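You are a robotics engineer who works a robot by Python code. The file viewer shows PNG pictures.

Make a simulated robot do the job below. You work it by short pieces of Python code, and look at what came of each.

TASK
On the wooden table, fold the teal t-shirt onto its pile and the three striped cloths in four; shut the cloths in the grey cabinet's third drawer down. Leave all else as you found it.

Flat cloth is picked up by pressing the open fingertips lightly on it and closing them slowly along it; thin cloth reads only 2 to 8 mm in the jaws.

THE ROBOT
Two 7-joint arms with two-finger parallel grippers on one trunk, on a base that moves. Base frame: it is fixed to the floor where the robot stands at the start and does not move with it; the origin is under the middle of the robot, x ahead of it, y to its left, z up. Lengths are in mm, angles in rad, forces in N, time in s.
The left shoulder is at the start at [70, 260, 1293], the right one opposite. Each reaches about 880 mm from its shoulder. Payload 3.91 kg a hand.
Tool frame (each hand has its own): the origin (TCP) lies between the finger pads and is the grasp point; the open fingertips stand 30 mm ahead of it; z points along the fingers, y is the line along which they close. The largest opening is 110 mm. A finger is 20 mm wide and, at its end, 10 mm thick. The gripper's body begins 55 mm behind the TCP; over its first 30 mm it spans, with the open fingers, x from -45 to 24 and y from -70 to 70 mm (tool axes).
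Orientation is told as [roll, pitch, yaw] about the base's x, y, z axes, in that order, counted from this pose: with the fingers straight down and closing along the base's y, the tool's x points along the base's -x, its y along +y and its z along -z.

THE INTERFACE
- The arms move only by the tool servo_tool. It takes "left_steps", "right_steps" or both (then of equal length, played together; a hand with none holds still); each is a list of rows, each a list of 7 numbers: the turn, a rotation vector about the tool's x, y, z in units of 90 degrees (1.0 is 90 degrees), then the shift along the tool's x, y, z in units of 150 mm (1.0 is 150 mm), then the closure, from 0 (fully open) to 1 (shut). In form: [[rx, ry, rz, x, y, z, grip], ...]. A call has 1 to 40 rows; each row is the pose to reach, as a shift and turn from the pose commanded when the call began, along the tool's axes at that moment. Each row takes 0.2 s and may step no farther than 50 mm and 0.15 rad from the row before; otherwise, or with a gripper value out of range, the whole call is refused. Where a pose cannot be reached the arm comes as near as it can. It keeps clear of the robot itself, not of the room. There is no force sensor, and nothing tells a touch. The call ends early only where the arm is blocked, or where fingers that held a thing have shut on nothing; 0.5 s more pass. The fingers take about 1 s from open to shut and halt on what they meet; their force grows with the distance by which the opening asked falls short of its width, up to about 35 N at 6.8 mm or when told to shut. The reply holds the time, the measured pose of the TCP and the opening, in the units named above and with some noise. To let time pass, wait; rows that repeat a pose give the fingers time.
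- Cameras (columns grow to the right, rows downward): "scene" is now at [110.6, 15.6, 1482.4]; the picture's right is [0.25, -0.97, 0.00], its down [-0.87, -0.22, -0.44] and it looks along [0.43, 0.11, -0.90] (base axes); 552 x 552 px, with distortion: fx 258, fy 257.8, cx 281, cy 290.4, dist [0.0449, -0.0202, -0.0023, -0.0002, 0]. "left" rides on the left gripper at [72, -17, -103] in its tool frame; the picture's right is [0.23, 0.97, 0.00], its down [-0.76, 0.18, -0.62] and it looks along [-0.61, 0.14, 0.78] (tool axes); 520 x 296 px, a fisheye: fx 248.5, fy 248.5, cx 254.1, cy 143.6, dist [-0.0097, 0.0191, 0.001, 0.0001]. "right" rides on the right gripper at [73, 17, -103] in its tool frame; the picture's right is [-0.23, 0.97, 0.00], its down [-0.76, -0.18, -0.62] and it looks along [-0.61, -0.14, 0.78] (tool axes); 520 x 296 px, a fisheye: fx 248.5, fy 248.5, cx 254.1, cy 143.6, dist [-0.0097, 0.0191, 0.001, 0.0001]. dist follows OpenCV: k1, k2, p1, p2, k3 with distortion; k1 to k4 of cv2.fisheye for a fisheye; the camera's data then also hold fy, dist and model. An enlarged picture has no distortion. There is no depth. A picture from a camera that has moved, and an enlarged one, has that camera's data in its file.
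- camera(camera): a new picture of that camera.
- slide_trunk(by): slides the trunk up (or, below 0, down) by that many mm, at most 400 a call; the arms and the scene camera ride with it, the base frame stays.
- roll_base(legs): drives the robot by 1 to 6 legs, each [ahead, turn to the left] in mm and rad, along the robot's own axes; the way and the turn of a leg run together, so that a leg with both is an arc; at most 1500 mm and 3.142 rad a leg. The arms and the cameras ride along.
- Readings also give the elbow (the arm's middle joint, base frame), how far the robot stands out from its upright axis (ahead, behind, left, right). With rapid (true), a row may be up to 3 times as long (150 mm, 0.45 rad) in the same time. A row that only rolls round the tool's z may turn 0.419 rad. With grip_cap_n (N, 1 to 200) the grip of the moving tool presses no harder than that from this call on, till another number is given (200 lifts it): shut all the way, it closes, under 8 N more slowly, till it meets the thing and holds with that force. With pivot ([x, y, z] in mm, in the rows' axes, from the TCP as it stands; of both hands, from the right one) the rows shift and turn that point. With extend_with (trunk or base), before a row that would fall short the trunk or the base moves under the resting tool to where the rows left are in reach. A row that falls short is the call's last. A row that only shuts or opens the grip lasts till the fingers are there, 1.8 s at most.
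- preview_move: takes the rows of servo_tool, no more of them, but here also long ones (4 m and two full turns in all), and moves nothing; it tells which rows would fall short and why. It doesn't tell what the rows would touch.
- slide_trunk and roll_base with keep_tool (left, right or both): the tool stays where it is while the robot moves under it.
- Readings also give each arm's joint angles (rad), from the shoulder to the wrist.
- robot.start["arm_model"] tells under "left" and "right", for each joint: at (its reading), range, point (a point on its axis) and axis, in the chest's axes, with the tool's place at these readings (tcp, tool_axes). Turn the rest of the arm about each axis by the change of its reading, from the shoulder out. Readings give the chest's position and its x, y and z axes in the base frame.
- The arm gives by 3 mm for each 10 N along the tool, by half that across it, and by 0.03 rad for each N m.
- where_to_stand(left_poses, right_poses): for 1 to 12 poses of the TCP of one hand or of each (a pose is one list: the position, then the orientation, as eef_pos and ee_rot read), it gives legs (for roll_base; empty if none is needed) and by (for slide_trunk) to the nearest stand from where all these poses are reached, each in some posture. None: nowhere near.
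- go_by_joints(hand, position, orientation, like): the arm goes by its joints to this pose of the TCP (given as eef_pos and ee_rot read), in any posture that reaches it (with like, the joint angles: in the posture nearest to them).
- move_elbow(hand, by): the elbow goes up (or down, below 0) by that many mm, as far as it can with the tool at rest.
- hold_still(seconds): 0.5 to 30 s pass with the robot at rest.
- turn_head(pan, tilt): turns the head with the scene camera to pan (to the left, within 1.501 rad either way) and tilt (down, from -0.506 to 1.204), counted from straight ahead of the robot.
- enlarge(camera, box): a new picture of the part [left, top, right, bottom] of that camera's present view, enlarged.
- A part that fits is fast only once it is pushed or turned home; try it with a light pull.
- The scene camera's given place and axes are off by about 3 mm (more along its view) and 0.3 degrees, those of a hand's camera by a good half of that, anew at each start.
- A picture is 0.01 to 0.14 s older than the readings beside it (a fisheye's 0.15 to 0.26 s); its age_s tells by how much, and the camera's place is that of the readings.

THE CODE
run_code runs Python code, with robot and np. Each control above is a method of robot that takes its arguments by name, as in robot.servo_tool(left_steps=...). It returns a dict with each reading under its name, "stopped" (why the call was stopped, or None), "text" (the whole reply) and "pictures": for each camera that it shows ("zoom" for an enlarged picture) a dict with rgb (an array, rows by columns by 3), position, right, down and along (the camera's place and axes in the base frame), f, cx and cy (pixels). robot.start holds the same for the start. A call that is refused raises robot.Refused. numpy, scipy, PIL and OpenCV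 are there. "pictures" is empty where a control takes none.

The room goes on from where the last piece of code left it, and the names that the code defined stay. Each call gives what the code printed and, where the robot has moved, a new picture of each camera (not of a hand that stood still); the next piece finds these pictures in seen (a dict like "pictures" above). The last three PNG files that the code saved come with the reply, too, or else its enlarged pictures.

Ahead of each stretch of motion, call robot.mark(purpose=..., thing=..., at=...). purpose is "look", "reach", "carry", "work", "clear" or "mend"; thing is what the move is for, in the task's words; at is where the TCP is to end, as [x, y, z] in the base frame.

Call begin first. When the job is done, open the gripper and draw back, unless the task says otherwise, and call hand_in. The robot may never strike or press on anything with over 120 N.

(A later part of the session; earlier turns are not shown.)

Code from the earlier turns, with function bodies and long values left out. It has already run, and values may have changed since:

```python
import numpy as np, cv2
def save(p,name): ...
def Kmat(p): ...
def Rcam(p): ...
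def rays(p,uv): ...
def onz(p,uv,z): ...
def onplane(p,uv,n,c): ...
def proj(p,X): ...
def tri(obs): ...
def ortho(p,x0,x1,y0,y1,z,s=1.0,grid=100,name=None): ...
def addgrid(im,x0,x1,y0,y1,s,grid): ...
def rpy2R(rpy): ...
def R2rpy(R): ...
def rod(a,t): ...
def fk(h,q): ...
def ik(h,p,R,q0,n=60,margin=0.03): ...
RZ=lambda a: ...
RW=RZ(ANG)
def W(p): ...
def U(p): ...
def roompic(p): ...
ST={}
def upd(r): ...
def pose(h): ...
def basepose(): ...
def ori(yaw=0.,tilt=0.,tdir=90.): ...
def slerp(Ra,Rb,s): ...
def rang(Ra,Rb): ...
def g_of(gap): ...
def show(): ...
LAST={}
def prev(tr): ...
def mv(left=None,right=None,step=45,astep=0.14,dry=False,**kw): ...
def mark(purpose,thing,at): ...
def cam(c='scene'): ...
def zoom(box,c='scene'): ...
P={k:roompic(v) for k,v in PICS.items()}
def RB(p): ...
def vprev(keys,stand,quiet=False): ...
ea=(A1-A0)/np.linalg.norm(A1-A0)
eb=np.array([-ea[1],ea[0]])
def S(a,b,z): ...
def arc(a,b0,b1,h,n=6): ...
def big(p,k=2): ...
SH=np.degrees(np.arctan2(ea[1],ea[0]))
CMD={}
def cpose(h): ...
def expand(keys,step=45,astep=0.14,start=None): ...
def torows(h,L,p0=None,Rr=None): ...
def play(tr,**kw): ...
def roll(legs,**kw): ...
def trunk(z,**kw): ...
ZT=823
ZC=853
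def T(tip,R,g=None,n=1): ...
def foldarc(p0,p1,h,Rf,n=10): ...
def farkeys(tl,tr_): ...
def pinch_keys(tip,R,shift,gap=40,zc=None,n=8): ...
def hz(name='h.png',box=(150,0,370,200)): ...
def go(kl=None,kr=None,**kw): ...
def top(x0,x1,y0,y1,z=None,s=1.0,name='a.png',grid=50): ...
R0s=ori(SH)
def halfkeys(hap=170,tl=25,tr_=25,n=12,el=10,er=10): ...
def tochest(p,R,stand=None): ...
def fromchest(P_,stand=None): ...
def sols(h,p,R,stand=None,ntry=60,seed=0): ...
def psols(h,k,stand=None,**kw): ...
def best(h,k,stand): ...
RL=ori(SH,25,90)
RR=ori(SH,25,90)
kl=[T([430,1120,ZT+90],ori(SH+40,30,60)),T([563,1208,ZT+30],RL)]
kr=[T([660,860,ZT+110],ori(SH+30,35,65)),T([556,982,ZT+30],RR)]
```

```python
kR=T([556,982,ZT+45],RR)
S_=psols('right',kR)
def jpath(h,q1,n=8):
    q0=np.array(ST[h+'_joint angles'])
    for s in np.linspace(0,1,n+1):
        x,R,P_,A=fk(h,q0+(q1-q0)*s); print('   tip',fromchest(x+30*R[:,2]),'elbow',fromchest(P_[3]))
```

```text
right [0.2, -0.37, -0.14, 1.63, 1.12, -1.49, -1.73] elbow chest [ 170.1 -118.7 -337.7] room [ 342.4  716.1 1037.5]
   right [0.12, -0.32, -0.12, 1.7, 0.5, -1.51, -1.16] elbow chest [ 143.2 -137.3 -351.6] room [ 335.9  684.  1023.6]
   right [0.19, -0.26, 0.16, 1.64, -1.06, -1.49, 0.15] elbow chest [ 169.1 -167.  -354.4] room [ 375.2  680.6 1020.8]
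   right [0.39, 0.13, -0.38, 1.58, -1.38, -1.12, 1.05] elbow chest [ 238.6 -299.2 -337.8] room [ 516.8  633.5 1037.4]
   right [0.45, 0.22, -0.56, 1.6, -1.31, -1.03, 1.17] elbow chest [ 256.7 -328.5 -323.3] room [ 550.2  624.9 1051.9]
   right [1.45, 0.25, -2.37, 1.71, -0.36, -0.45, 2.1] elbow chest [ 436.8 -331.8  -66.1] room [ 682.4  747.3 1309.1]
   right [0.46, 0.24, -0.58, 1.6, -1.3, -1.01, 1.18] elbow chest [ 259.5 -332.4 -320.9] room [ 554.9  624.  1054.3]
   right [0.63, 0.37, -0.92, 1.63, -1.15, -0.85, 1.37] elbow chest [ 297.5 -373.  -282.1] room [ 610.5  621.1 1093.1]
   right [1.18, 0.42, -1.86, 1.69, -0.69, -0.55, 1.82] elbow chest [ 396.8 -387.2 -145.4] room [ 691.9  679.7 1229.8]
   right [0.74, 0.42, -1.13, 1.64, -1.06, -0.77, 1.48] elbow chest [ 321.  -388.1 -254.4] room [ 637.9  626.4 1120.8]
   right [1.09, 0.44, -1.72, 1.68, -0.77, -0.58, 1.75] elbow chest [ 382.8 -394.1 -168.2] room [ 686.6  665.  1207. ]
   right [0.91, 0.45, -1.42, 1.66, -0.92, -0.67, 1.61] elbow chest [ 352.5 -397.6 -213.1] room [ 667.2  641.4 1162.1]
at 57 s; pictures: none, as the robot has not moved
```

```python
kR=T([556,982,ZT+70],RR)
qR,e,a=ik('right',*tochest(kR[0],kR[1]),[0.8,0.43,-1.25,1.64,-1.0,-0.73,1.53]); print(np.round(qR,2),e,a)
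jpath('right',qR)
```

```text
[ 0.8  0.4 -1.2  1.7 -1.1 -0.7  1.6] 0.009397446054290836 3.629491199513201e-05
   tip [705.2 714.9 913.9] elbow [ 379.2  602.9 1000.3]
   tip [748.2 806.5 965.1] elbow [ 421.6  615.1 1006. ]
   tip [ 758.6  900.7 1019.2] elbow [ 462.2  626.  1016.5]
   tip [ 735.4  986.6 1062. ] elbow [ 500.7  635.  1031.1]
   tip [ 686.8 1053.2 1080. ] elbow [ 537.   641.5 1049.3]
   tip [ 628.2 1090.5 1065.8] elbow [ 570.9  645.2 1070.4]
   tip [ 577.9 1091.9 1021.3] elbow [ 602.3  645.8 1094. ]
   tip [ 551.3 1055.   957.7] elbow [ 631.2  643.  1119.7]
   tip [556. 982. 893.] elbow [ 657.3  636.6 1147. ]
at 57 s; pictures: none, as the robot has not moved
```

```python
def byj(h,k,q):
    r=upd(robot.go_by_joints(hand=h,position=[float(x) for x in W(k[0])],orientation=[float(x) for x in R2rpy(RW@k[1])],like=[float(x) for x in q])); CMD.pop(h,None)
    if r['stopped']: print('STOPPED',r['stopped'])
    return r
def htop(h,c=None,r=120,z=None,s=2):
    pc=cam(h); p,R=pose(h); c=(p+30*R[:,2]) if c is None else c; LAST[h]=pc
    return ortho(pc,c[0]-r,c[0]+r,c[1]-r,c[1]+r,ZT+3 if z is None else z,s=s,grid=50)
mark('reach','teal t-shirt',[556,975,ZC])
byj('right',kR,qR)
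kl=[T([430,1130,ZT+90],ori(SH+40,30,60)),T([563,1208,ZT+30],RL)]
kr=[T([556,982,ZT+60],RR),T([556,982,ZT+30],RR)]
go(kl,kr); show()
save(np.hstack([htop('left'),htop('right')]),'a.png')
```

```text
["left joints allow a turn about the tool's z of: [5.236, -2.094]", "right joints allow a turn about the tool's z of: [2.618, -5.061]"]
t=65.5 base [ 137.6  683.5 1375.3] hd 43.9
 left [ 563.8 1194.7  880. ] z-axis [0.0, 0.42, -0.91] close [-1.0, 0.04, 0.02] gap 40.2 elbow [ 278.9 1069.6 1156. ] q [0.88, -0.15, -0.86, 0.58, -0.4, -1.28, 1.86]
 right [555.4 969.2 880.3] z-axis [0.0, 0.42, -0.91] close [-1.0, 0.03, 0.01] gap 39.9 elbow [ 646.8  629.7 1132. ] q [0.79, 0.43, -1.27, 1.61, -0.94, -0.72, 1.48]
at 66 s; pictures: scene, right, left, a.png
```

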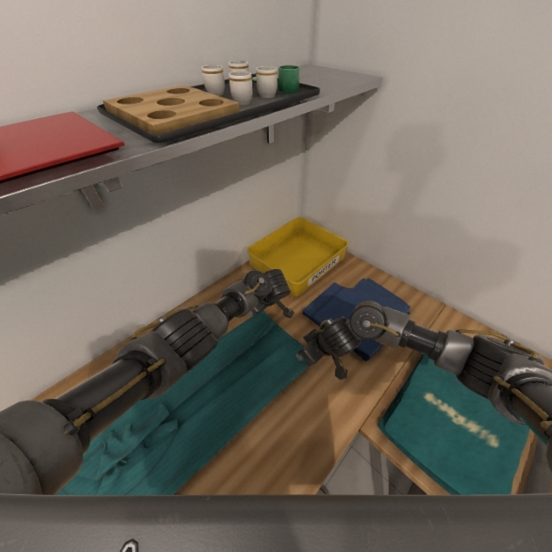

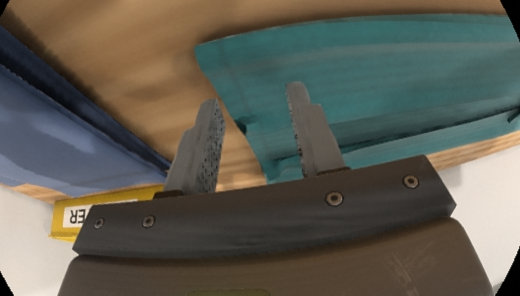

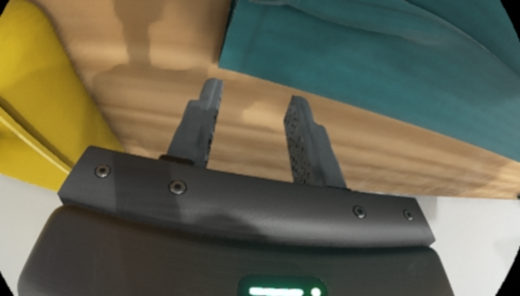

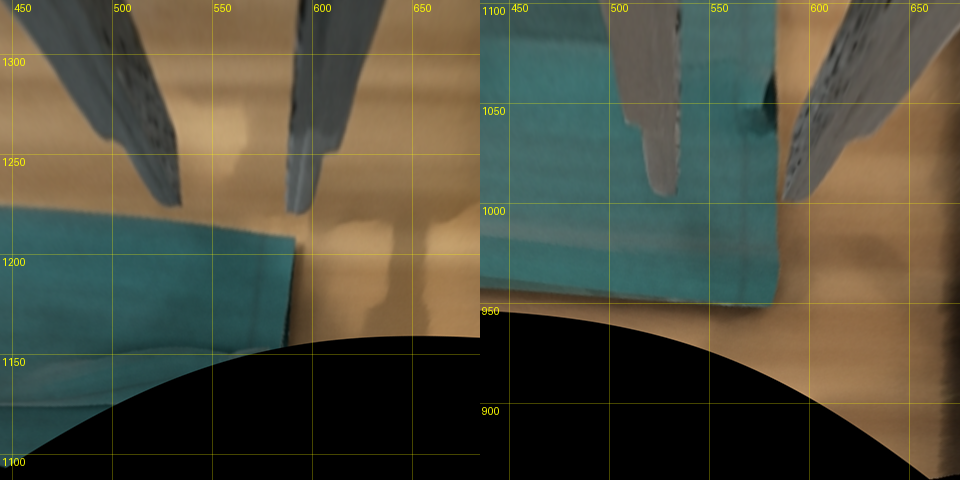

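```python
mark('work','teal t-shirt',[542,1190,ZC])
trunk(1358)
go(pinch_keys([560,1203],RL,-18*ea,zc=ZT+1),pinch_keys([555,977],RR,-18*ea,zc=ZT+1)); show(); hz()
```

```text
off left [ 2.6 -1.2  3.9] 0.012
off right [1.  0.5 4.4] 0.011
["left joints allow a turn about the tool's z of: [5.585, -2.094]", "right joints allow a turn about the tool's z of: [2.793, -5.236]"]
t=69.2 base [ 137.1  681.9 1358.3] hd 43.9
 left [ 544.6 1189.9  855.1] z-axis [0.01, 0.42, -0.91] close [-1.0, 0.04, 0.01] gap 5.9 elbow [ 253.2 1078.6 1116. ] q [0.82, -0.09, -0.85, 0.74, -0.44, -1.33, 1.91]
 right [538.  965.6 855.6] z-axis [0.01, 0.42, -0.91] close [-1.0, 0.05, 0.01] gap 7.3 elbow [ 639.6  629.  1106. ] q [0.76, 0.42, -1.28, 1.63, -0.92, -0.76, 1.49]
at 69 s; pictures: scene, right, left, h.png
```

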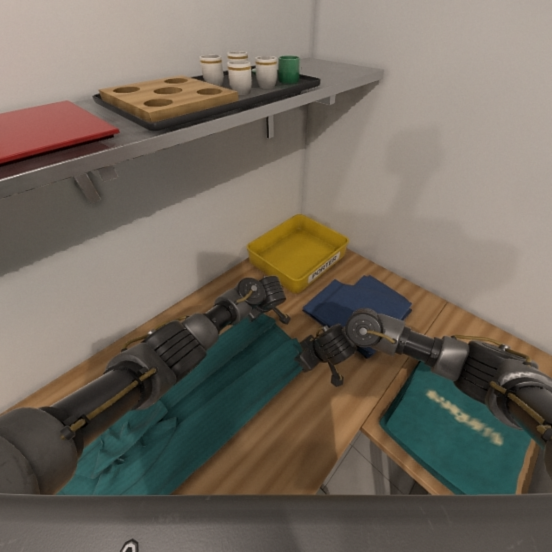

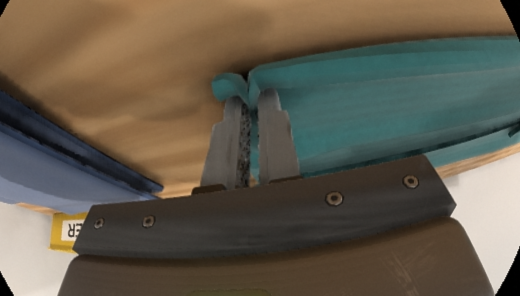

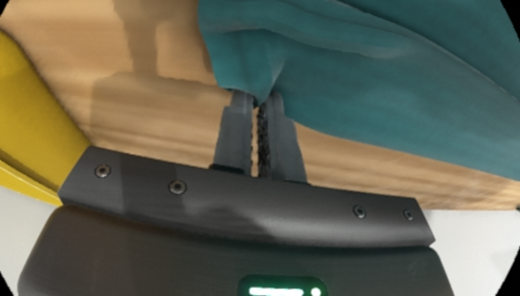

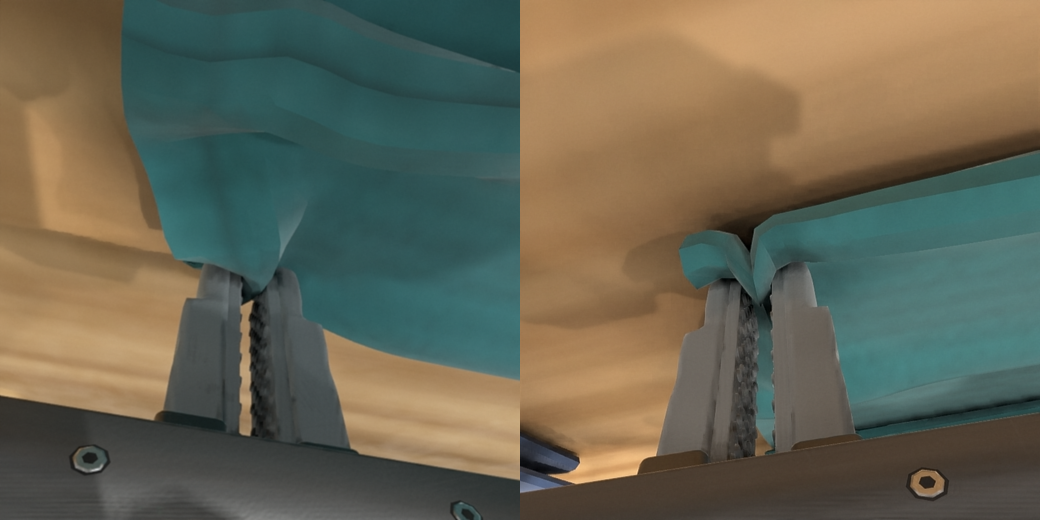

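```python
def tiltR(R,t,tdir):
    a=np.radians(tdir); return rod(np.array([np.sin(a),-np.cos(a),0]),np.radians(t))@R
L0=np.array([543.,1203]); Q0=np.array([538.,978])
def both(d,h,tl,tr_,db=0):
    return T(np.r_[L0+ea*d+eb*db,ZT+h],tiltR(RL,tl,0)),T(np.r_[Q0+ea*d+eb*db,ZT+h],tiltR(RR,tr_,0))
def seq(L):
    ks=[both(*a) for a in L]; return [k[0] for k in ks],[k[1] for k in ks]
for tl,tr_ in ((30,20),(45,30),(55,45)):
    up=[(5,60,tl*.2,tr_*.2),(60,200,tl*.7,tr_*.7),(130,300,tl,tr_)]
    dn=[(0,290,tl*.8,tr_*.8),(-130,190,tl*.4,tr_*.3),(-260,20,0,0)]
    mv(*seq(up+dn),dry=True)
```

```text
21 rows: every row is in reach
21 rows: every row is in reach
21 rows: right hand would fall short: row 12, 13, 14, 15, 16, 17, 18, 19, 20 (row 12: joint 5, 7 at its end (1 is at the shoulder); short by 41.0 mm and 0.052 rad; another posture of the arm reaches the last pose; with extend_with the robot looks for a place from which the rows are in reach)
at 69 s; pictures: scene
```

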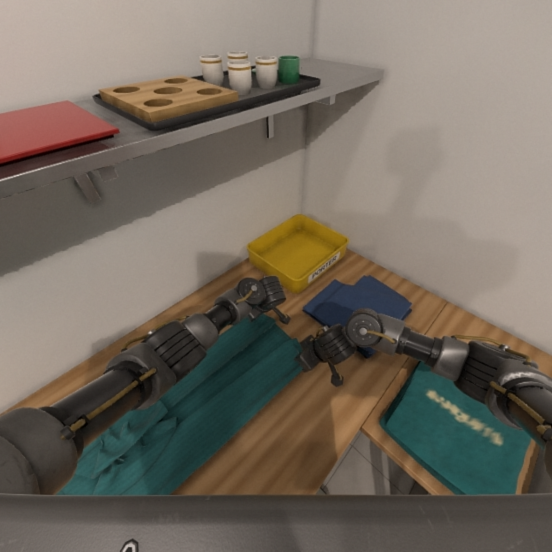

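```python
print('shelf lower front edge',tri([(P['s8'],(280,161)),(P['s6'],(278,73))]))
print('bracket',tri([(P['s8'],(346,179)),(P['s6'],(322,107))]))
mark('work','teal t-shirt',[670,1190,ZT+320])
tl,tr_=42,27
go(*seq([(5,60,tl*.2,tr_*.2),(60,200,tl*.7,tr_*.7),(120,290,tl,tr_)]),step=35); show()
top(-100,800,850,1350);
```

```text
shelf lower front edge (array([ 139.5, 1181. , 1413.5]), [9.8, 9.8])
bracket (array([ 331. , 1469.4, 1243.2]), [0.1, 0.1])
["left joints allow a turn about the tool's z of: [6.283, -2.269]", "right joints allow a turn about the tool's z of: [0.524, -5.411]"]
t=72.3 base [ 138.1  683.3 1358. ] hd 43.9
 left [ 644.9 1185.9 1132.4] z-axis [0.6, 0.42, -0.68] close [-0.76, 0.04, -0.65] gap 3.1 elbow [ 252.5 1107.3 1137. ] q [0.88, -0.05, -0.58, 1.4, -0.5, -1.38, 2.06]
 right [ 645.7  960.7 1136.4] z-axis [0.41, 0.42, -0.81] close [-0.9, 0.04, -0.43] gap 6.6 elbow [ 698.5  708.4 1449. ] q [1.86, 0.37, -1.96, 2.08, -1.25, -0.52, 2.39]
at 73 s; pictures: scene, right, left, a.png
```

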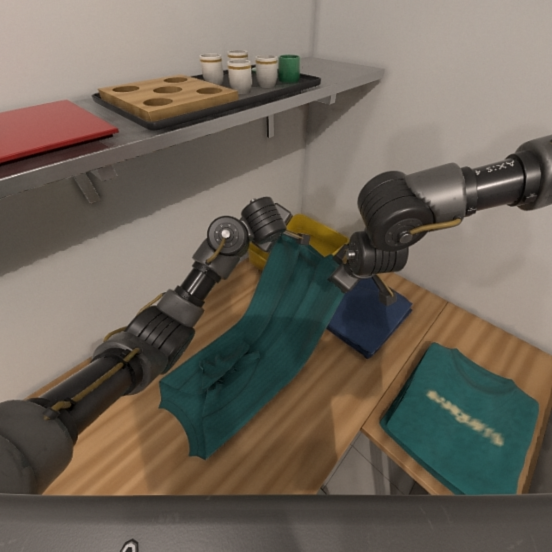

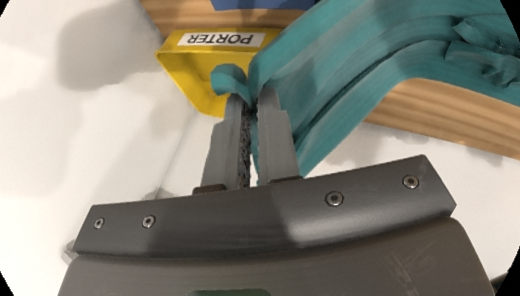

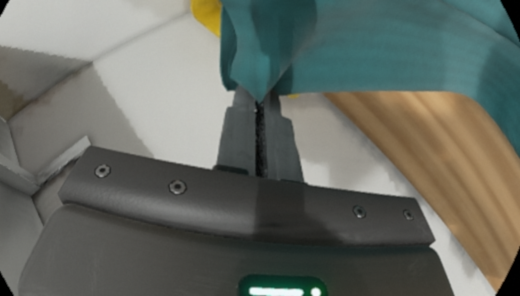

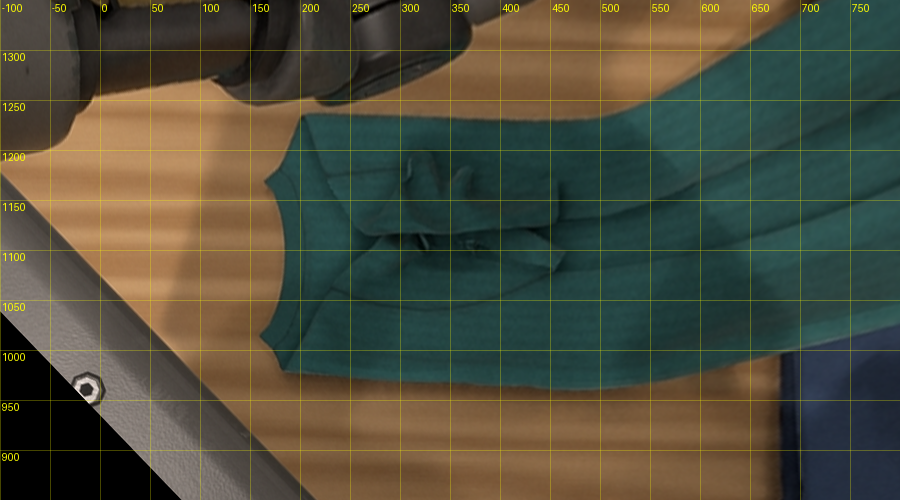

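```python
hz()
dn=[(0,295,30,15),(-90,275,22,5),(-175,220,12,-5),(-250,130,5,-10),(-290,55,0,-10),(-298,28,0,-10)]
mv(*seq(dn),dry=True)
```

```text
14 rows: left hand would fall short: row 5, 6, 7, 8, 9, 10 (row 5: joint 6 at its end (1 is at the shoulder); short by 7.0 mm and 0.017 rad; another posture of the arm reaches the last pose; with extend_with the robot looks for a place from which the rows are in reach)
at 73 s; pictures: scene, h.png
```

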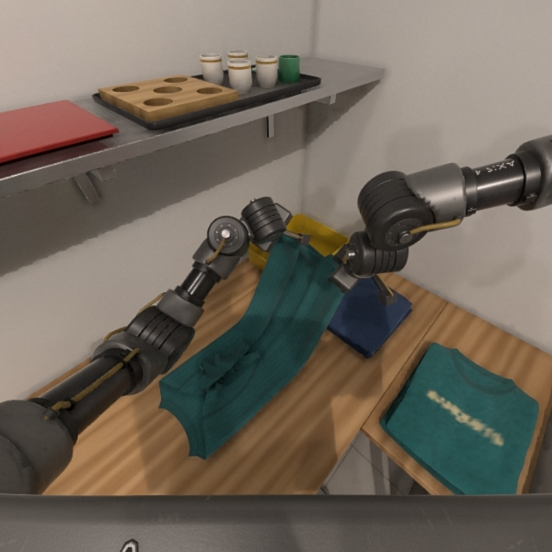

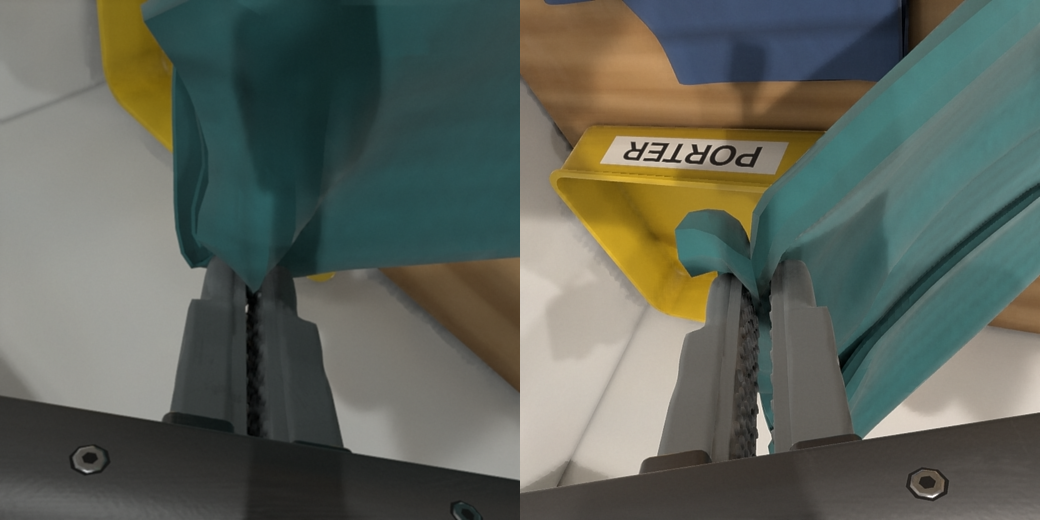

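```python
dn=[(0,295,42,15),(-90,275,42,5),(-175,220,38,-5),(-250,130,28,-10),(-290,55,16,-10),(-298,28,12,-10)]
mark('work','teal t-shirt',[245,1215,ZT+55])
go(*seq(dn),step=35); show(); hz()
top(50,700,880,1330,s=1.3);
```

```text
off left [-0.4  2.5  0.5] 0.007
["left joints allow a turn about the tool's z of: [5.411, -2.967]", "right joints allow a turn about the tool's z of: [2.793, -5.76]"]
t=78.2 base [ 137.6  683.7 1357. ] hd 43.9
 left [ 239.2 1205.3  878.1] z-axis [0.19, 0.42, -0.89] close [-0.98, 0.04, -0.19] gap 3.1 elbow [ -82.4 1011.5 1000. ] q [-0.09, 0.37, -0.28, 2.03, -0.01, -1.48, 1.21]
 right [245.2 979.5 877.7] z-axis [-0.16, 0.42, -0.89] close [-0.98, 0.04, 0.19] gap 6.3 elbow [ 530.4  830.2 1167. ] q [1.06, -0.18, -1.99, 1.75, -0.87, -0.84, 2.51]
at 78 s; pictures: scene, right, left, h.png, a.png
```

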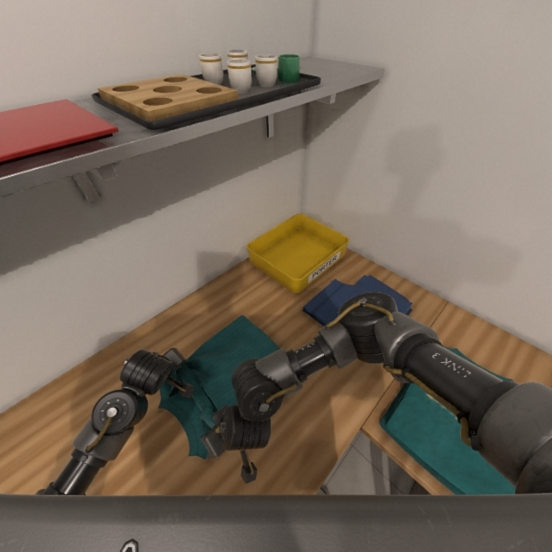

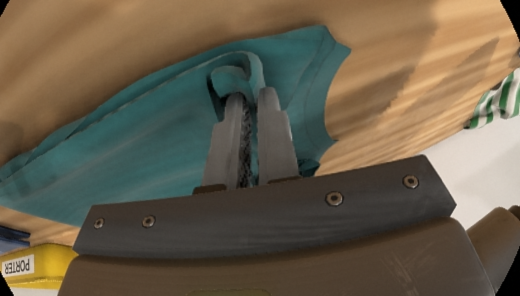

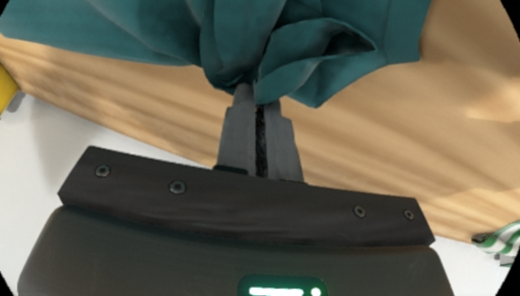

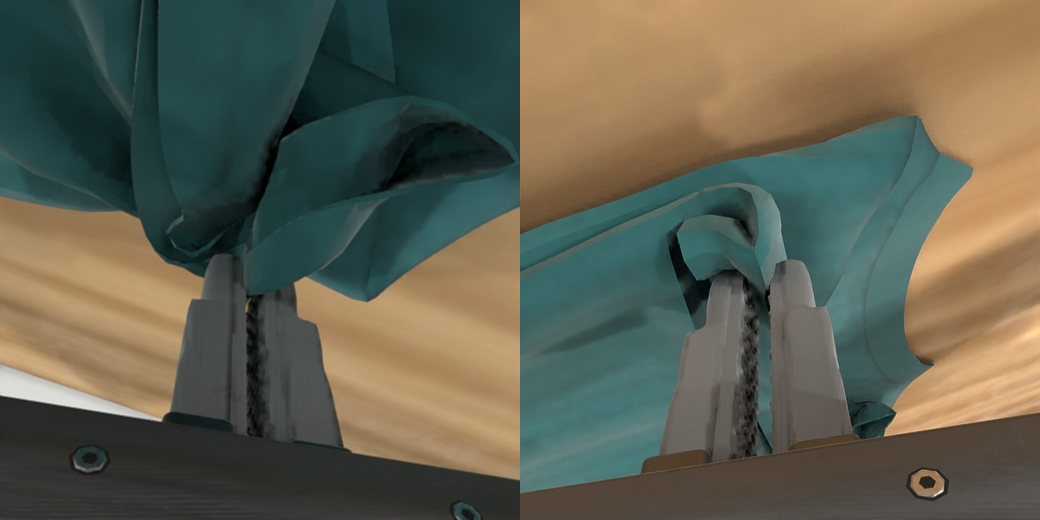

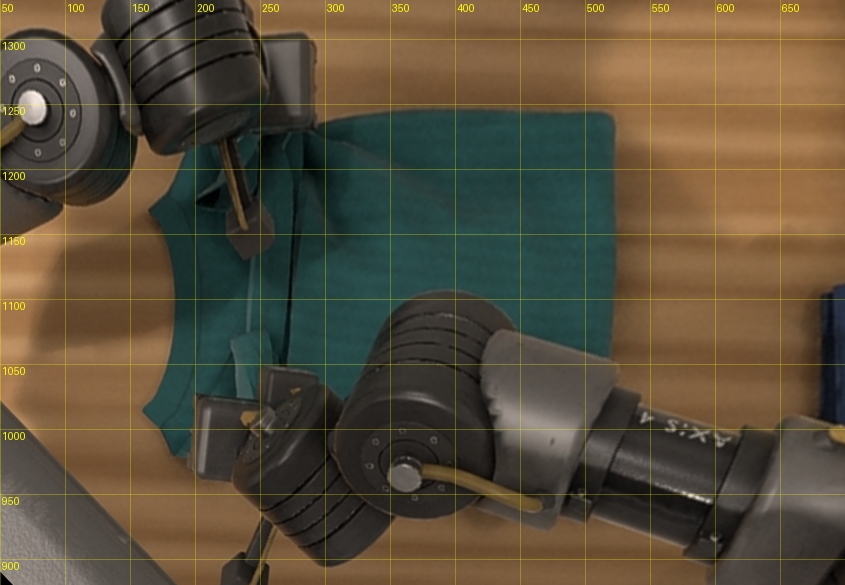

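```python
def seqg(L):
    kl=[];kr=[]
    for d,h,tl,tr_,g,n in L:
        a,b=both(d,h,tl,tr_); kl.append((a[0],a[1],g,n)); kr.append((b[0],b[1],g,n))
    return kl,kr
mark('clear','teal t-shirt',[190,1215,ZT+100])
go(*seqg([(-300,19,6,-6,None,1),(-316,19,3,-6,g_of(40),3),(-365,18,3,-8,None,3),(-360,70,15,-8,None,2)])); show(); hz()
top(50,700,880,1330,s=1.3);
```

```text
Traceback (most recent call last):
  File "code48", line 8, in <module>
    go(*seqg([(-300,19,6,-6,None,1),(-316,19,3,-6,g_of(40),3),(-365,18,3,-8,None,3),(-360,70,15,-8,None,2)])); show(); hz()
    ~~^^^^^^^^^^^^^^^^^^^^^^^^^^^^^^^^^^^^^^^^^^^^^^^^^^^^^^^^^^^^^^^^^^^^^^^^^^^^^^^^^^^^^^^^^^^^^^^^^^^^^^^
  File "code31", line 15, in go
    raise RuntimeError('NOT MOVED (%d rows): '%n+t[:900])
RuntimeError: NOT MOVED (9 rows): right hand would fall short: row 9 (row 9: the arm would meet the robot's body; short by 7.0 mm and 0.0 rad; the last pose is in reach with the trunk moved by 50.0 mm; with extend_with the robot looks for a place from which the rows are in reach)
at 78 s; pictures: scene
```

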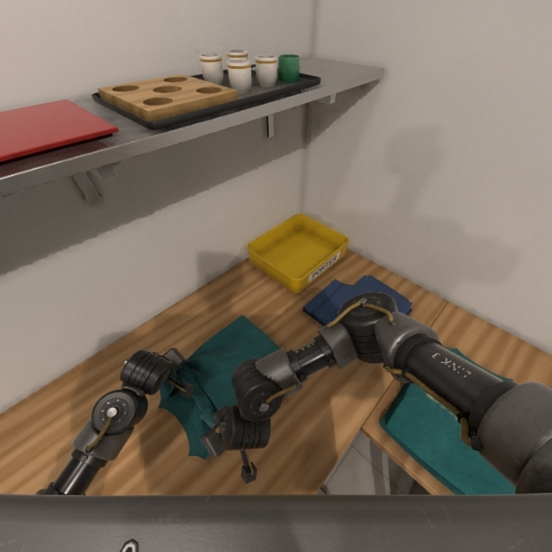

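```python
go(*seqg([(-300,19,6,-6,None,1),(-316,19,3,-6,g_of(40),3),(-365,18,3,-8,None,3),(-345,55,12,-10,None,1),(-200,85,15,-5,None,1),(-30,70,5,0,g_of(60),1)])); show()
top(50,700,880,1330,z=ZT+8,s=1.3); save(np.hstack([htop('left',z=ZT+8),htop('right',z=ZT+8)]),'b.png')
```

```text
["left joints allow a turn about the tool's z of: [6.283, -2.793]", "right joints allow a turn about the tool's z of: [1.047, -5.411]"]
t=82.8 base [ 137.2  683.7 1357.9] hd 43.9
 left [ 512.  1191.7  919.1] z-axis [0.08, 0.42, -0.9] close [-1.0, 0.05, -0.07] gap 59.5 elbow [ 189.2 1079.7 1065. ] q [0.63, 0.03, -0.73, 1.28, -0.04, -1.62, 1.46]
 right [508.4 966.  919.2] z-axis [-0.0, 0.42, -0.91] close [-1.0, 0.04, 0.02] gap 59.8 elbow [ 683.6  688.8 1203. ] q [1.14, 0.39, -1.69, 1.85, -0.95, -0.68, 2.01]
at 83 s; pictures: scene, right, left, a.png, b.png
```

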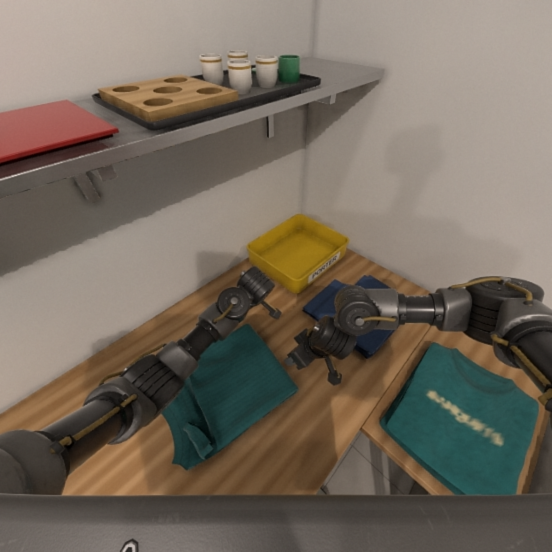

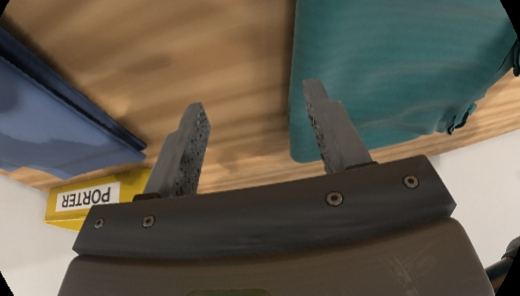

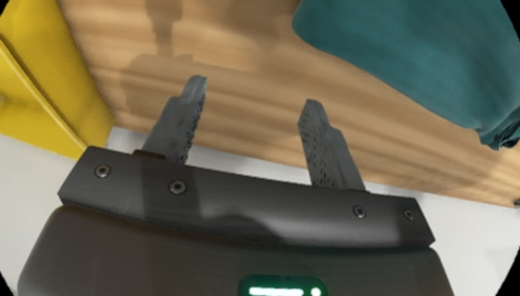

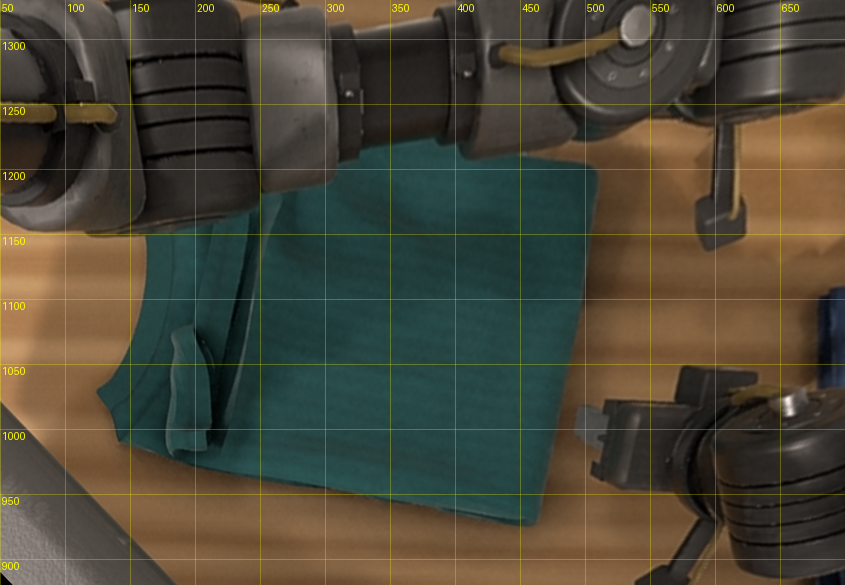

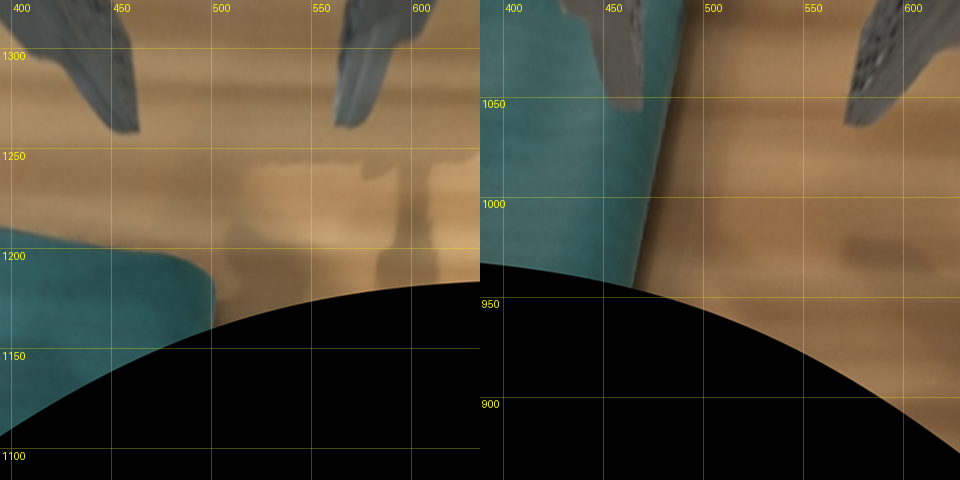

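```python
PY=-9.3; pe=np.array([np.cos(np.radians(PY)),np.sin(np.radians(PY))]); pb=np.array([-pe[1],pe[0]])
RP=tiltR(ori(PY),8,180+PY)
cl=np.array([499.5,1160])-8*pe; cr=np.array([466,955])-8*pe
mark('reach','teal t-shirt',np.r_[cl,ZC])
go([T(np.r_[cl,ZT+50],RP,g_of(40)),T(np.r_[cl,ZT+24],RP)],[T(np.r_[cr,ZT+50],RP,g_of(40)),T(np.r_[cr,ZT+24],RP)]); show()
save(np.hstack([htop('left',z=ZT+6),htop('right',z=ZT+6)]),'b.png'); hz()
```

```text
["left joints allow a turn about the tool's z of: [5.411, -2.618]", "right joints allow a turn about the tool's z of: [0.698, -5.585]"]
t=85.0 base [ 137.7  683.5 1357.3] hd 43.9
 left [ 495.7 1161.8  875.9] z-axis [-0.14, 0.02, -0.99] close [-0.98, 0.16, 0.14] gap 40.6 elbow [ 236.4 1039.1 1079. ] q [0.65, -0.17, -0.3, 0.96, -0.15, -1.75, 1.13]
 right [462.2 956.  876.3] z-axis [-0.14, 0.02, -0.99] close [-0.98, 0.16, 0.14] gap 39.9 elbow [ 633.1  770.8 1206. ] q [1.18, 0.13, -1.77, 1.53, -1.2, -0.27, 2.28]
at 85 s; pictures: scene, right, left, b.png, h.png
```

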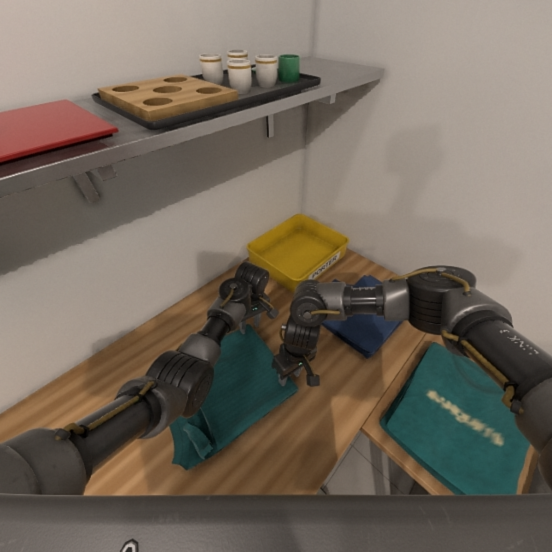

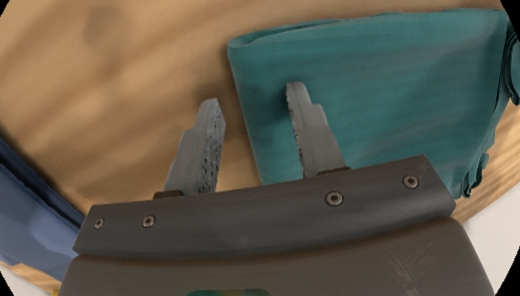

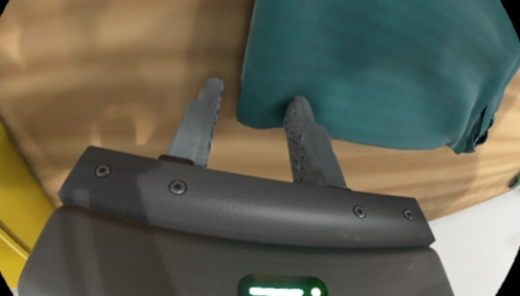

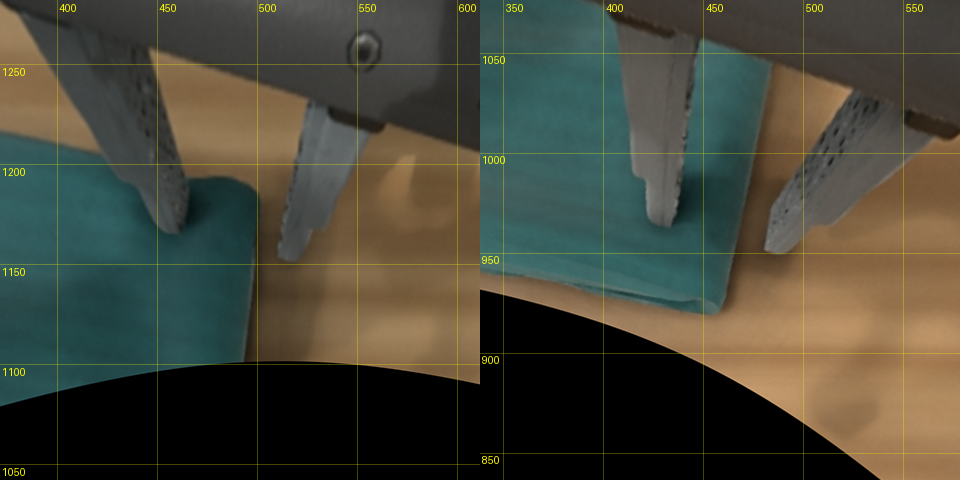

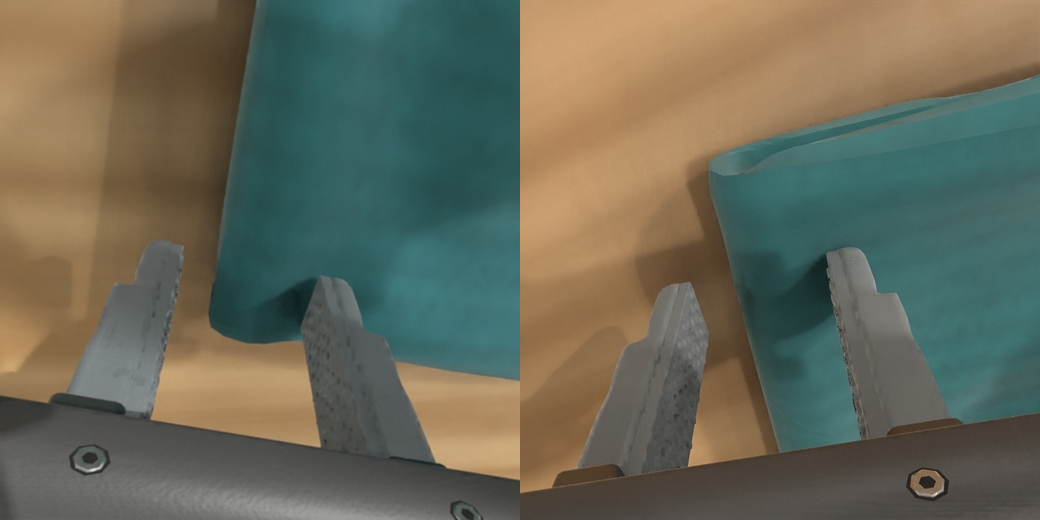

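```python
mark('work','teal t-shirt',np.r_[cl-14*pe,ZC])
cl=cl+np.array([-3,-5])
def bite(c):
    return [T(np.r_[c,ZT],RP,g_of(40),3),T(np.r_[c-14*pe,ZT+1],RP,1.0,8),T(np.r_[c-14*pe,ZT+1],RP,1.0,2)]
go(bite(cl),bite(cr)); show(); hz()
```

```text
off left [1.3 0.6 2.7] 0.007
off right [1.3 0.7 3.1] 0.007
["left joints allow a turn about the tool's z of: [6.283, -2.618]", "right joints allow a turn about the tool's z of: [0.873, -5.585]"]
t=87.7 base [ 137.7  682.3 1357.3] hd 43.9
 left [ 480.2 1158.5  856.4] z-axis [-0.14, 0.02, -0.99] close [-0.98, 0.16, 0.14] gap 7.7 elbow [ 221.6 1035.8 1066. ] q [0.6, -0.15, -0.31, 0.99, -0.15, -1.73, 1.12]
 right [449.7 958.6 856.8] z-axis [-0.14, 0.03, -0.99] close [-0.98, 0.16, 0.14] gap 7.7 elbow [ 621.5  774.  1191. ] q [1.14, 0.1, -1.78, 1.48, -1.17, -0.3, 2.26]
at 88 s; pictures: scene, right, left, h.png
```

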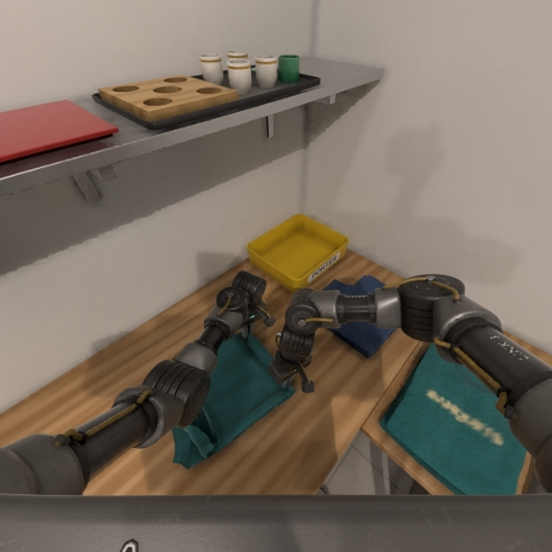

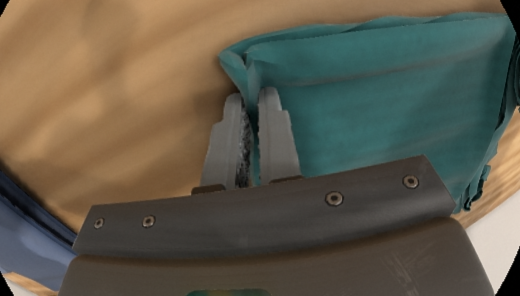

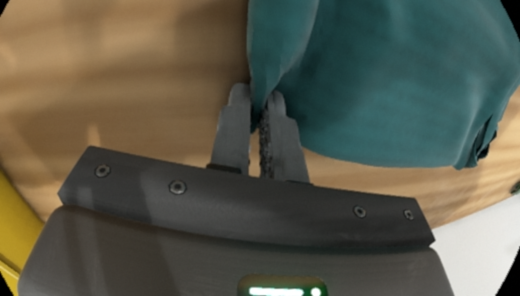

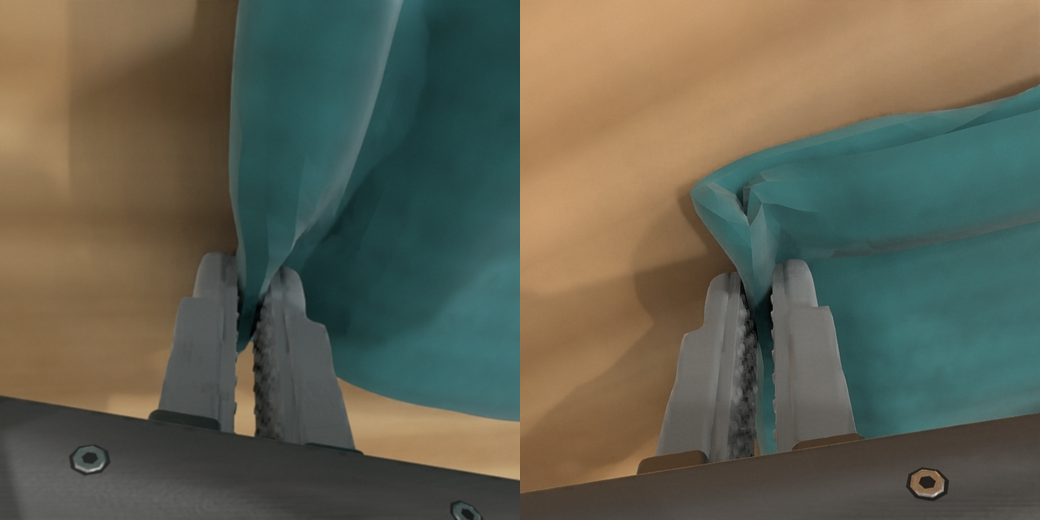

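```python
def tip(h):
    p,R=cpose(h); return p+30*R[:,2]
tl0,tr0=tip('left'),tip('right'); half=np.linalg.norm((tl0-tr0)[:2])/2; mid0=(tl0+tr0)/2; print(mid0,half,np.degrees(np.arctan2(*(tl0-tr0)[1::-1])))
def pair(mid,az,tl,tr_,half_=None,gl=None,n=1):
    """az: azimuth of the closing direction (deg); hands lean toward az"""
    hf=half if half_ is None else half_
    b=np.array([-np.sin(np.radians(az)),np.cos(np.radians(az)),0]); mid=np.array(mid,float)
    return T(mid+hf*b,tiltR(ori(az),tl,az),gl,n),T(mid-hf*b,tiltR(ori(az),tr_,az),gl,n)
def pseq(L):
    ks=[pair(*a) for a in L]; return [k[0] for k in ks],[k[1] for k in ks]
for tl,tr_ in ((55,40),(60,55),(65,65),(55,25)):
    up=[([462,1058,ZT+60],-8.5,5,0),([460,1050,ZT+200],-5,tl*.65,tr_*.5),([470,1035,ZT+330],8,tl,tr_*.85),([490,1020,ZT+360],25,tl,tr_)]
    mv(*pseq(up),dry=True)
```

```text
[ 459.5 1058.6  824. ] 101.15612932492036 81.32919854640905
12 rows: every row is in reach
14 rows: left hand would fall short: row 7, 14 (row 7: the arm would meet the robot's body; short by 15.0 mm and 0.07 rad; another posture of the arm reaches the last pose; with extend_with the robot looks for a place from which the rows are in reach)
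right hand would fall short: row 7, 8, 9, 10, 11, 12, 13, 14 (row 7: joint 5, 7 at its end (1 is at the shoulder); short by 14.0 mm and 0.052 rad; the last pose is in reach with the trunk moved by -100.0 mm; with extend_with the robot looks for a place from which the rows are in reach)
14 rows: left hand would fall short: row 6, 7, 8, 9, 10, 11, 12, 13, 14 (row 6: the arm would meet the robot's body; short by 8.0 mm and 0.035 rad; another posture of the arm reaches the last pose; with extend_with the robot looks for a place from which the rows are in reach)
right hand would fall short: row 7, 8, 9, 10, 11, 12, 13, 14 (row 7: joint 5, 7 at its end (1 is at the shoulder); short by 28.0 mm and 0.122 rad; the last pose is in reach with the trunk moved by -200.0 mm; with extend_with the robot looks for a place from which the rows are in reach)
12 rows: every row is in reach
at 88 s; pictures: scene
```

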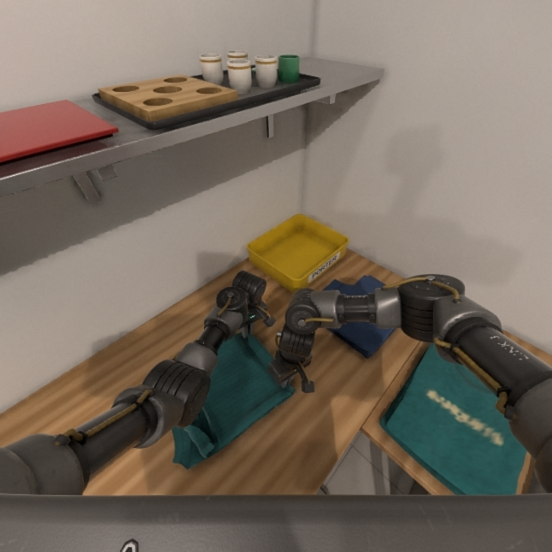

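```python
def vmap(k,stand):
    c,hd=basepose(); Rs=RZ(hd-np.radians(stand[2])); s=np.array([stand[0],stand[1],stand[3]])
    return (c+Rs@(np.array(k[0])-s),Rs@k[1])+tuple(k[2:])
def vseq(kk,stand): return [[vmap(k,stand) for k in ks] for ks in kk]
def cat(*a): return [sum([list(x[i]) for x in a],[]) for i in range(2)]
for tl,tr_,t1,t2 in ((55,30,60,35),(55,30,55,45),(55,30,55,25)):
    up=[([462,1058,ZT+60],-8.5,5,0),([460,1050,ZT+200],-5,tl*.65,tr_*.5),([475,1030,ZT+310],10,tl,tr_*.85),([500,1015,ZT+335],25,tl,tr_)]
    pl=[([700,590,1220],-5,55,tr_),([885,580,1210],0,t1,t2),([700,580,1030],0,40,20),([535,580,870],0,25,15)]
    mv(*cat(pseq(up),vseq(pseq(pl),(58,607,0,1420))),dry=True)
```

```text
33 rows: every row is in reach
33 rows: every row is in reach
33 rows: right hand would fall short: row 21 (row 21: joint 3 at its end (1 is at the shoulder); short by 11.0 mm and 0.0 rad; another posture of the arm reaches the last pose; with extend_with the robot looks for a place from which the rows are in reach)
at 88 s; pictures: scene
```

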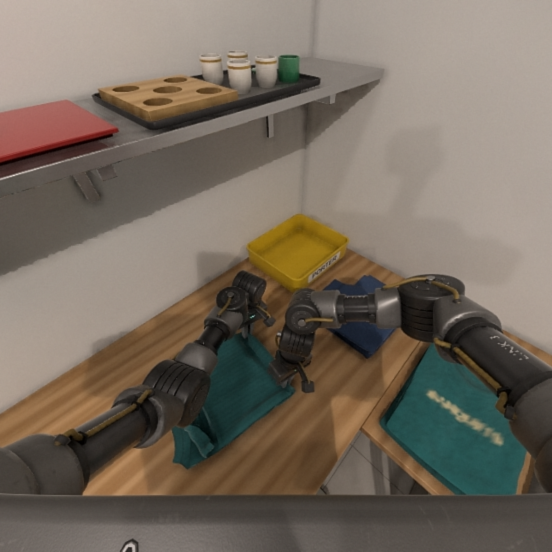

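```python
tl,tr_=55,30
up=[([462,1058,ZT+60],-8.5,5,0),([460,1050,ZT+200],-5,tl*.65,tr_*.5),([475,1030,ZT+310],10,tl,tr_*.85),([500,1015,ZT+335],25,tl,tr_)]
mark('carry','teal t-shirt',[535,680,895])
go(*pseq(up),step=32,astep=0.1); trunk(1420); show(); hz()
```

```text
off left [ 0.7  2.3 -0.4] 0.005
["left joints allow a turn about the tool's z of: [1.745, -1.222]", "right joints allow a turn about the tool's z of: [0.349, -5.411]"]
t=94.1 base [ 137.8  684.1 1419.2] hd 43.9
 left [ 435.5 1098.7 1235.5] z-axis [0.74, 0.34, -0.58] close [-0.53, -0.24, -0.82] gap 7.0 elbow [ 120.4 1081.6 1095. ] q [0.47, 0.15, -0.66, 2.39, 0.26, -1.78, 1.77]
 right [ 529.2  918.7 1244.3] z-axis [0.45, 0.21, -0.87] close [-0.79, -0.36, -0.5] gap 7.0 elbow [ 558.2  789.2 1640. ] q [2.24, -0.05, -2.09, 2.3, -1.19, -0.1, 2.56]
at 94 s; pictures: scene, right, left, h.png
```

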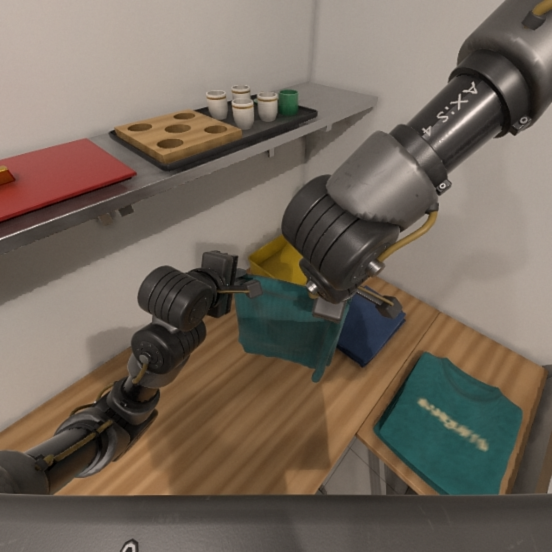

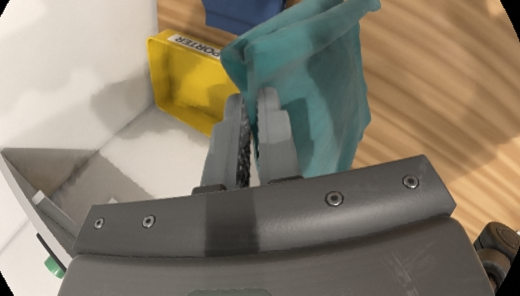

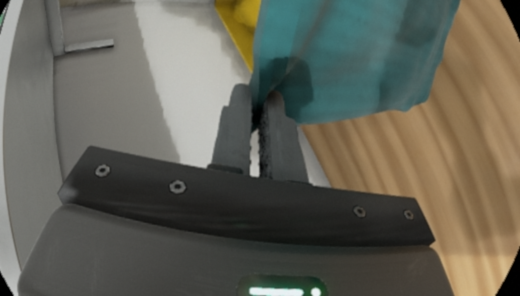

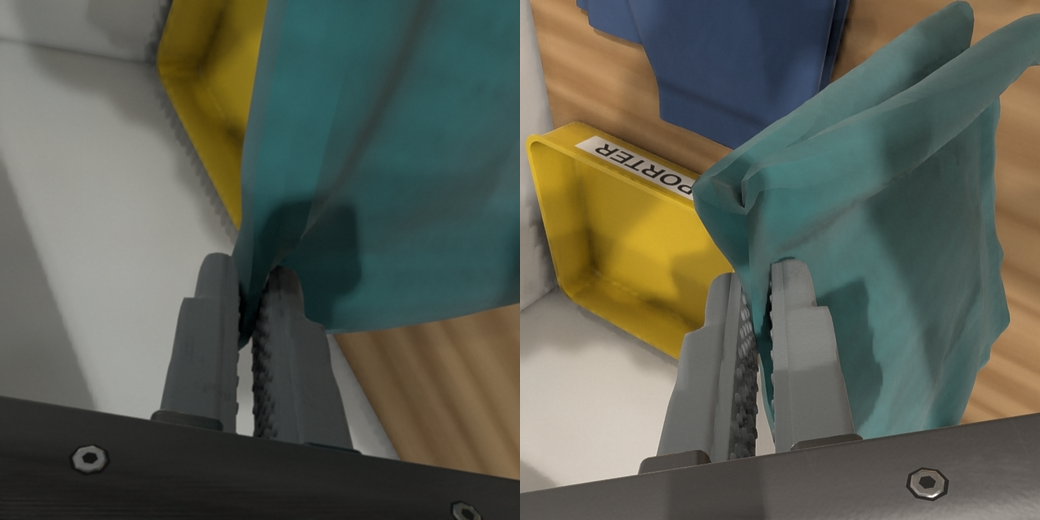

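```python
roll([[-115,np.radians(-8)],[0,np.radians(-36)]]); show()
top(430,1000,350,850,z=855,s=1.5); hz()
```

```text
t=98.2 base [  49.5  608.6 1419.2] hd -0.1
 left [ 552.2  700.4 1236.6] z-axis [0.77, -0.27, -0.58] close [-0.55, 0.19, -0.82] gap 7.0 elbow [ 314.   907.2 1095. ] q [0.48, 0.15, -0.66, 2.39, 0.26, -1.78, 1.77]
 right [ 494.6  505.2 1244.6] z-axis [0.47, -0.17, -0.87] close [-0.82, 0.29, -0.5] gap 7.0 elbow [ 425.4  393.1 1640. ] q [2.24, -0.04, -2.09, 2.3, -1.19, -0.1, 2.56]
at 99 s; pictures: scene, right, left, a.png, h.png
```

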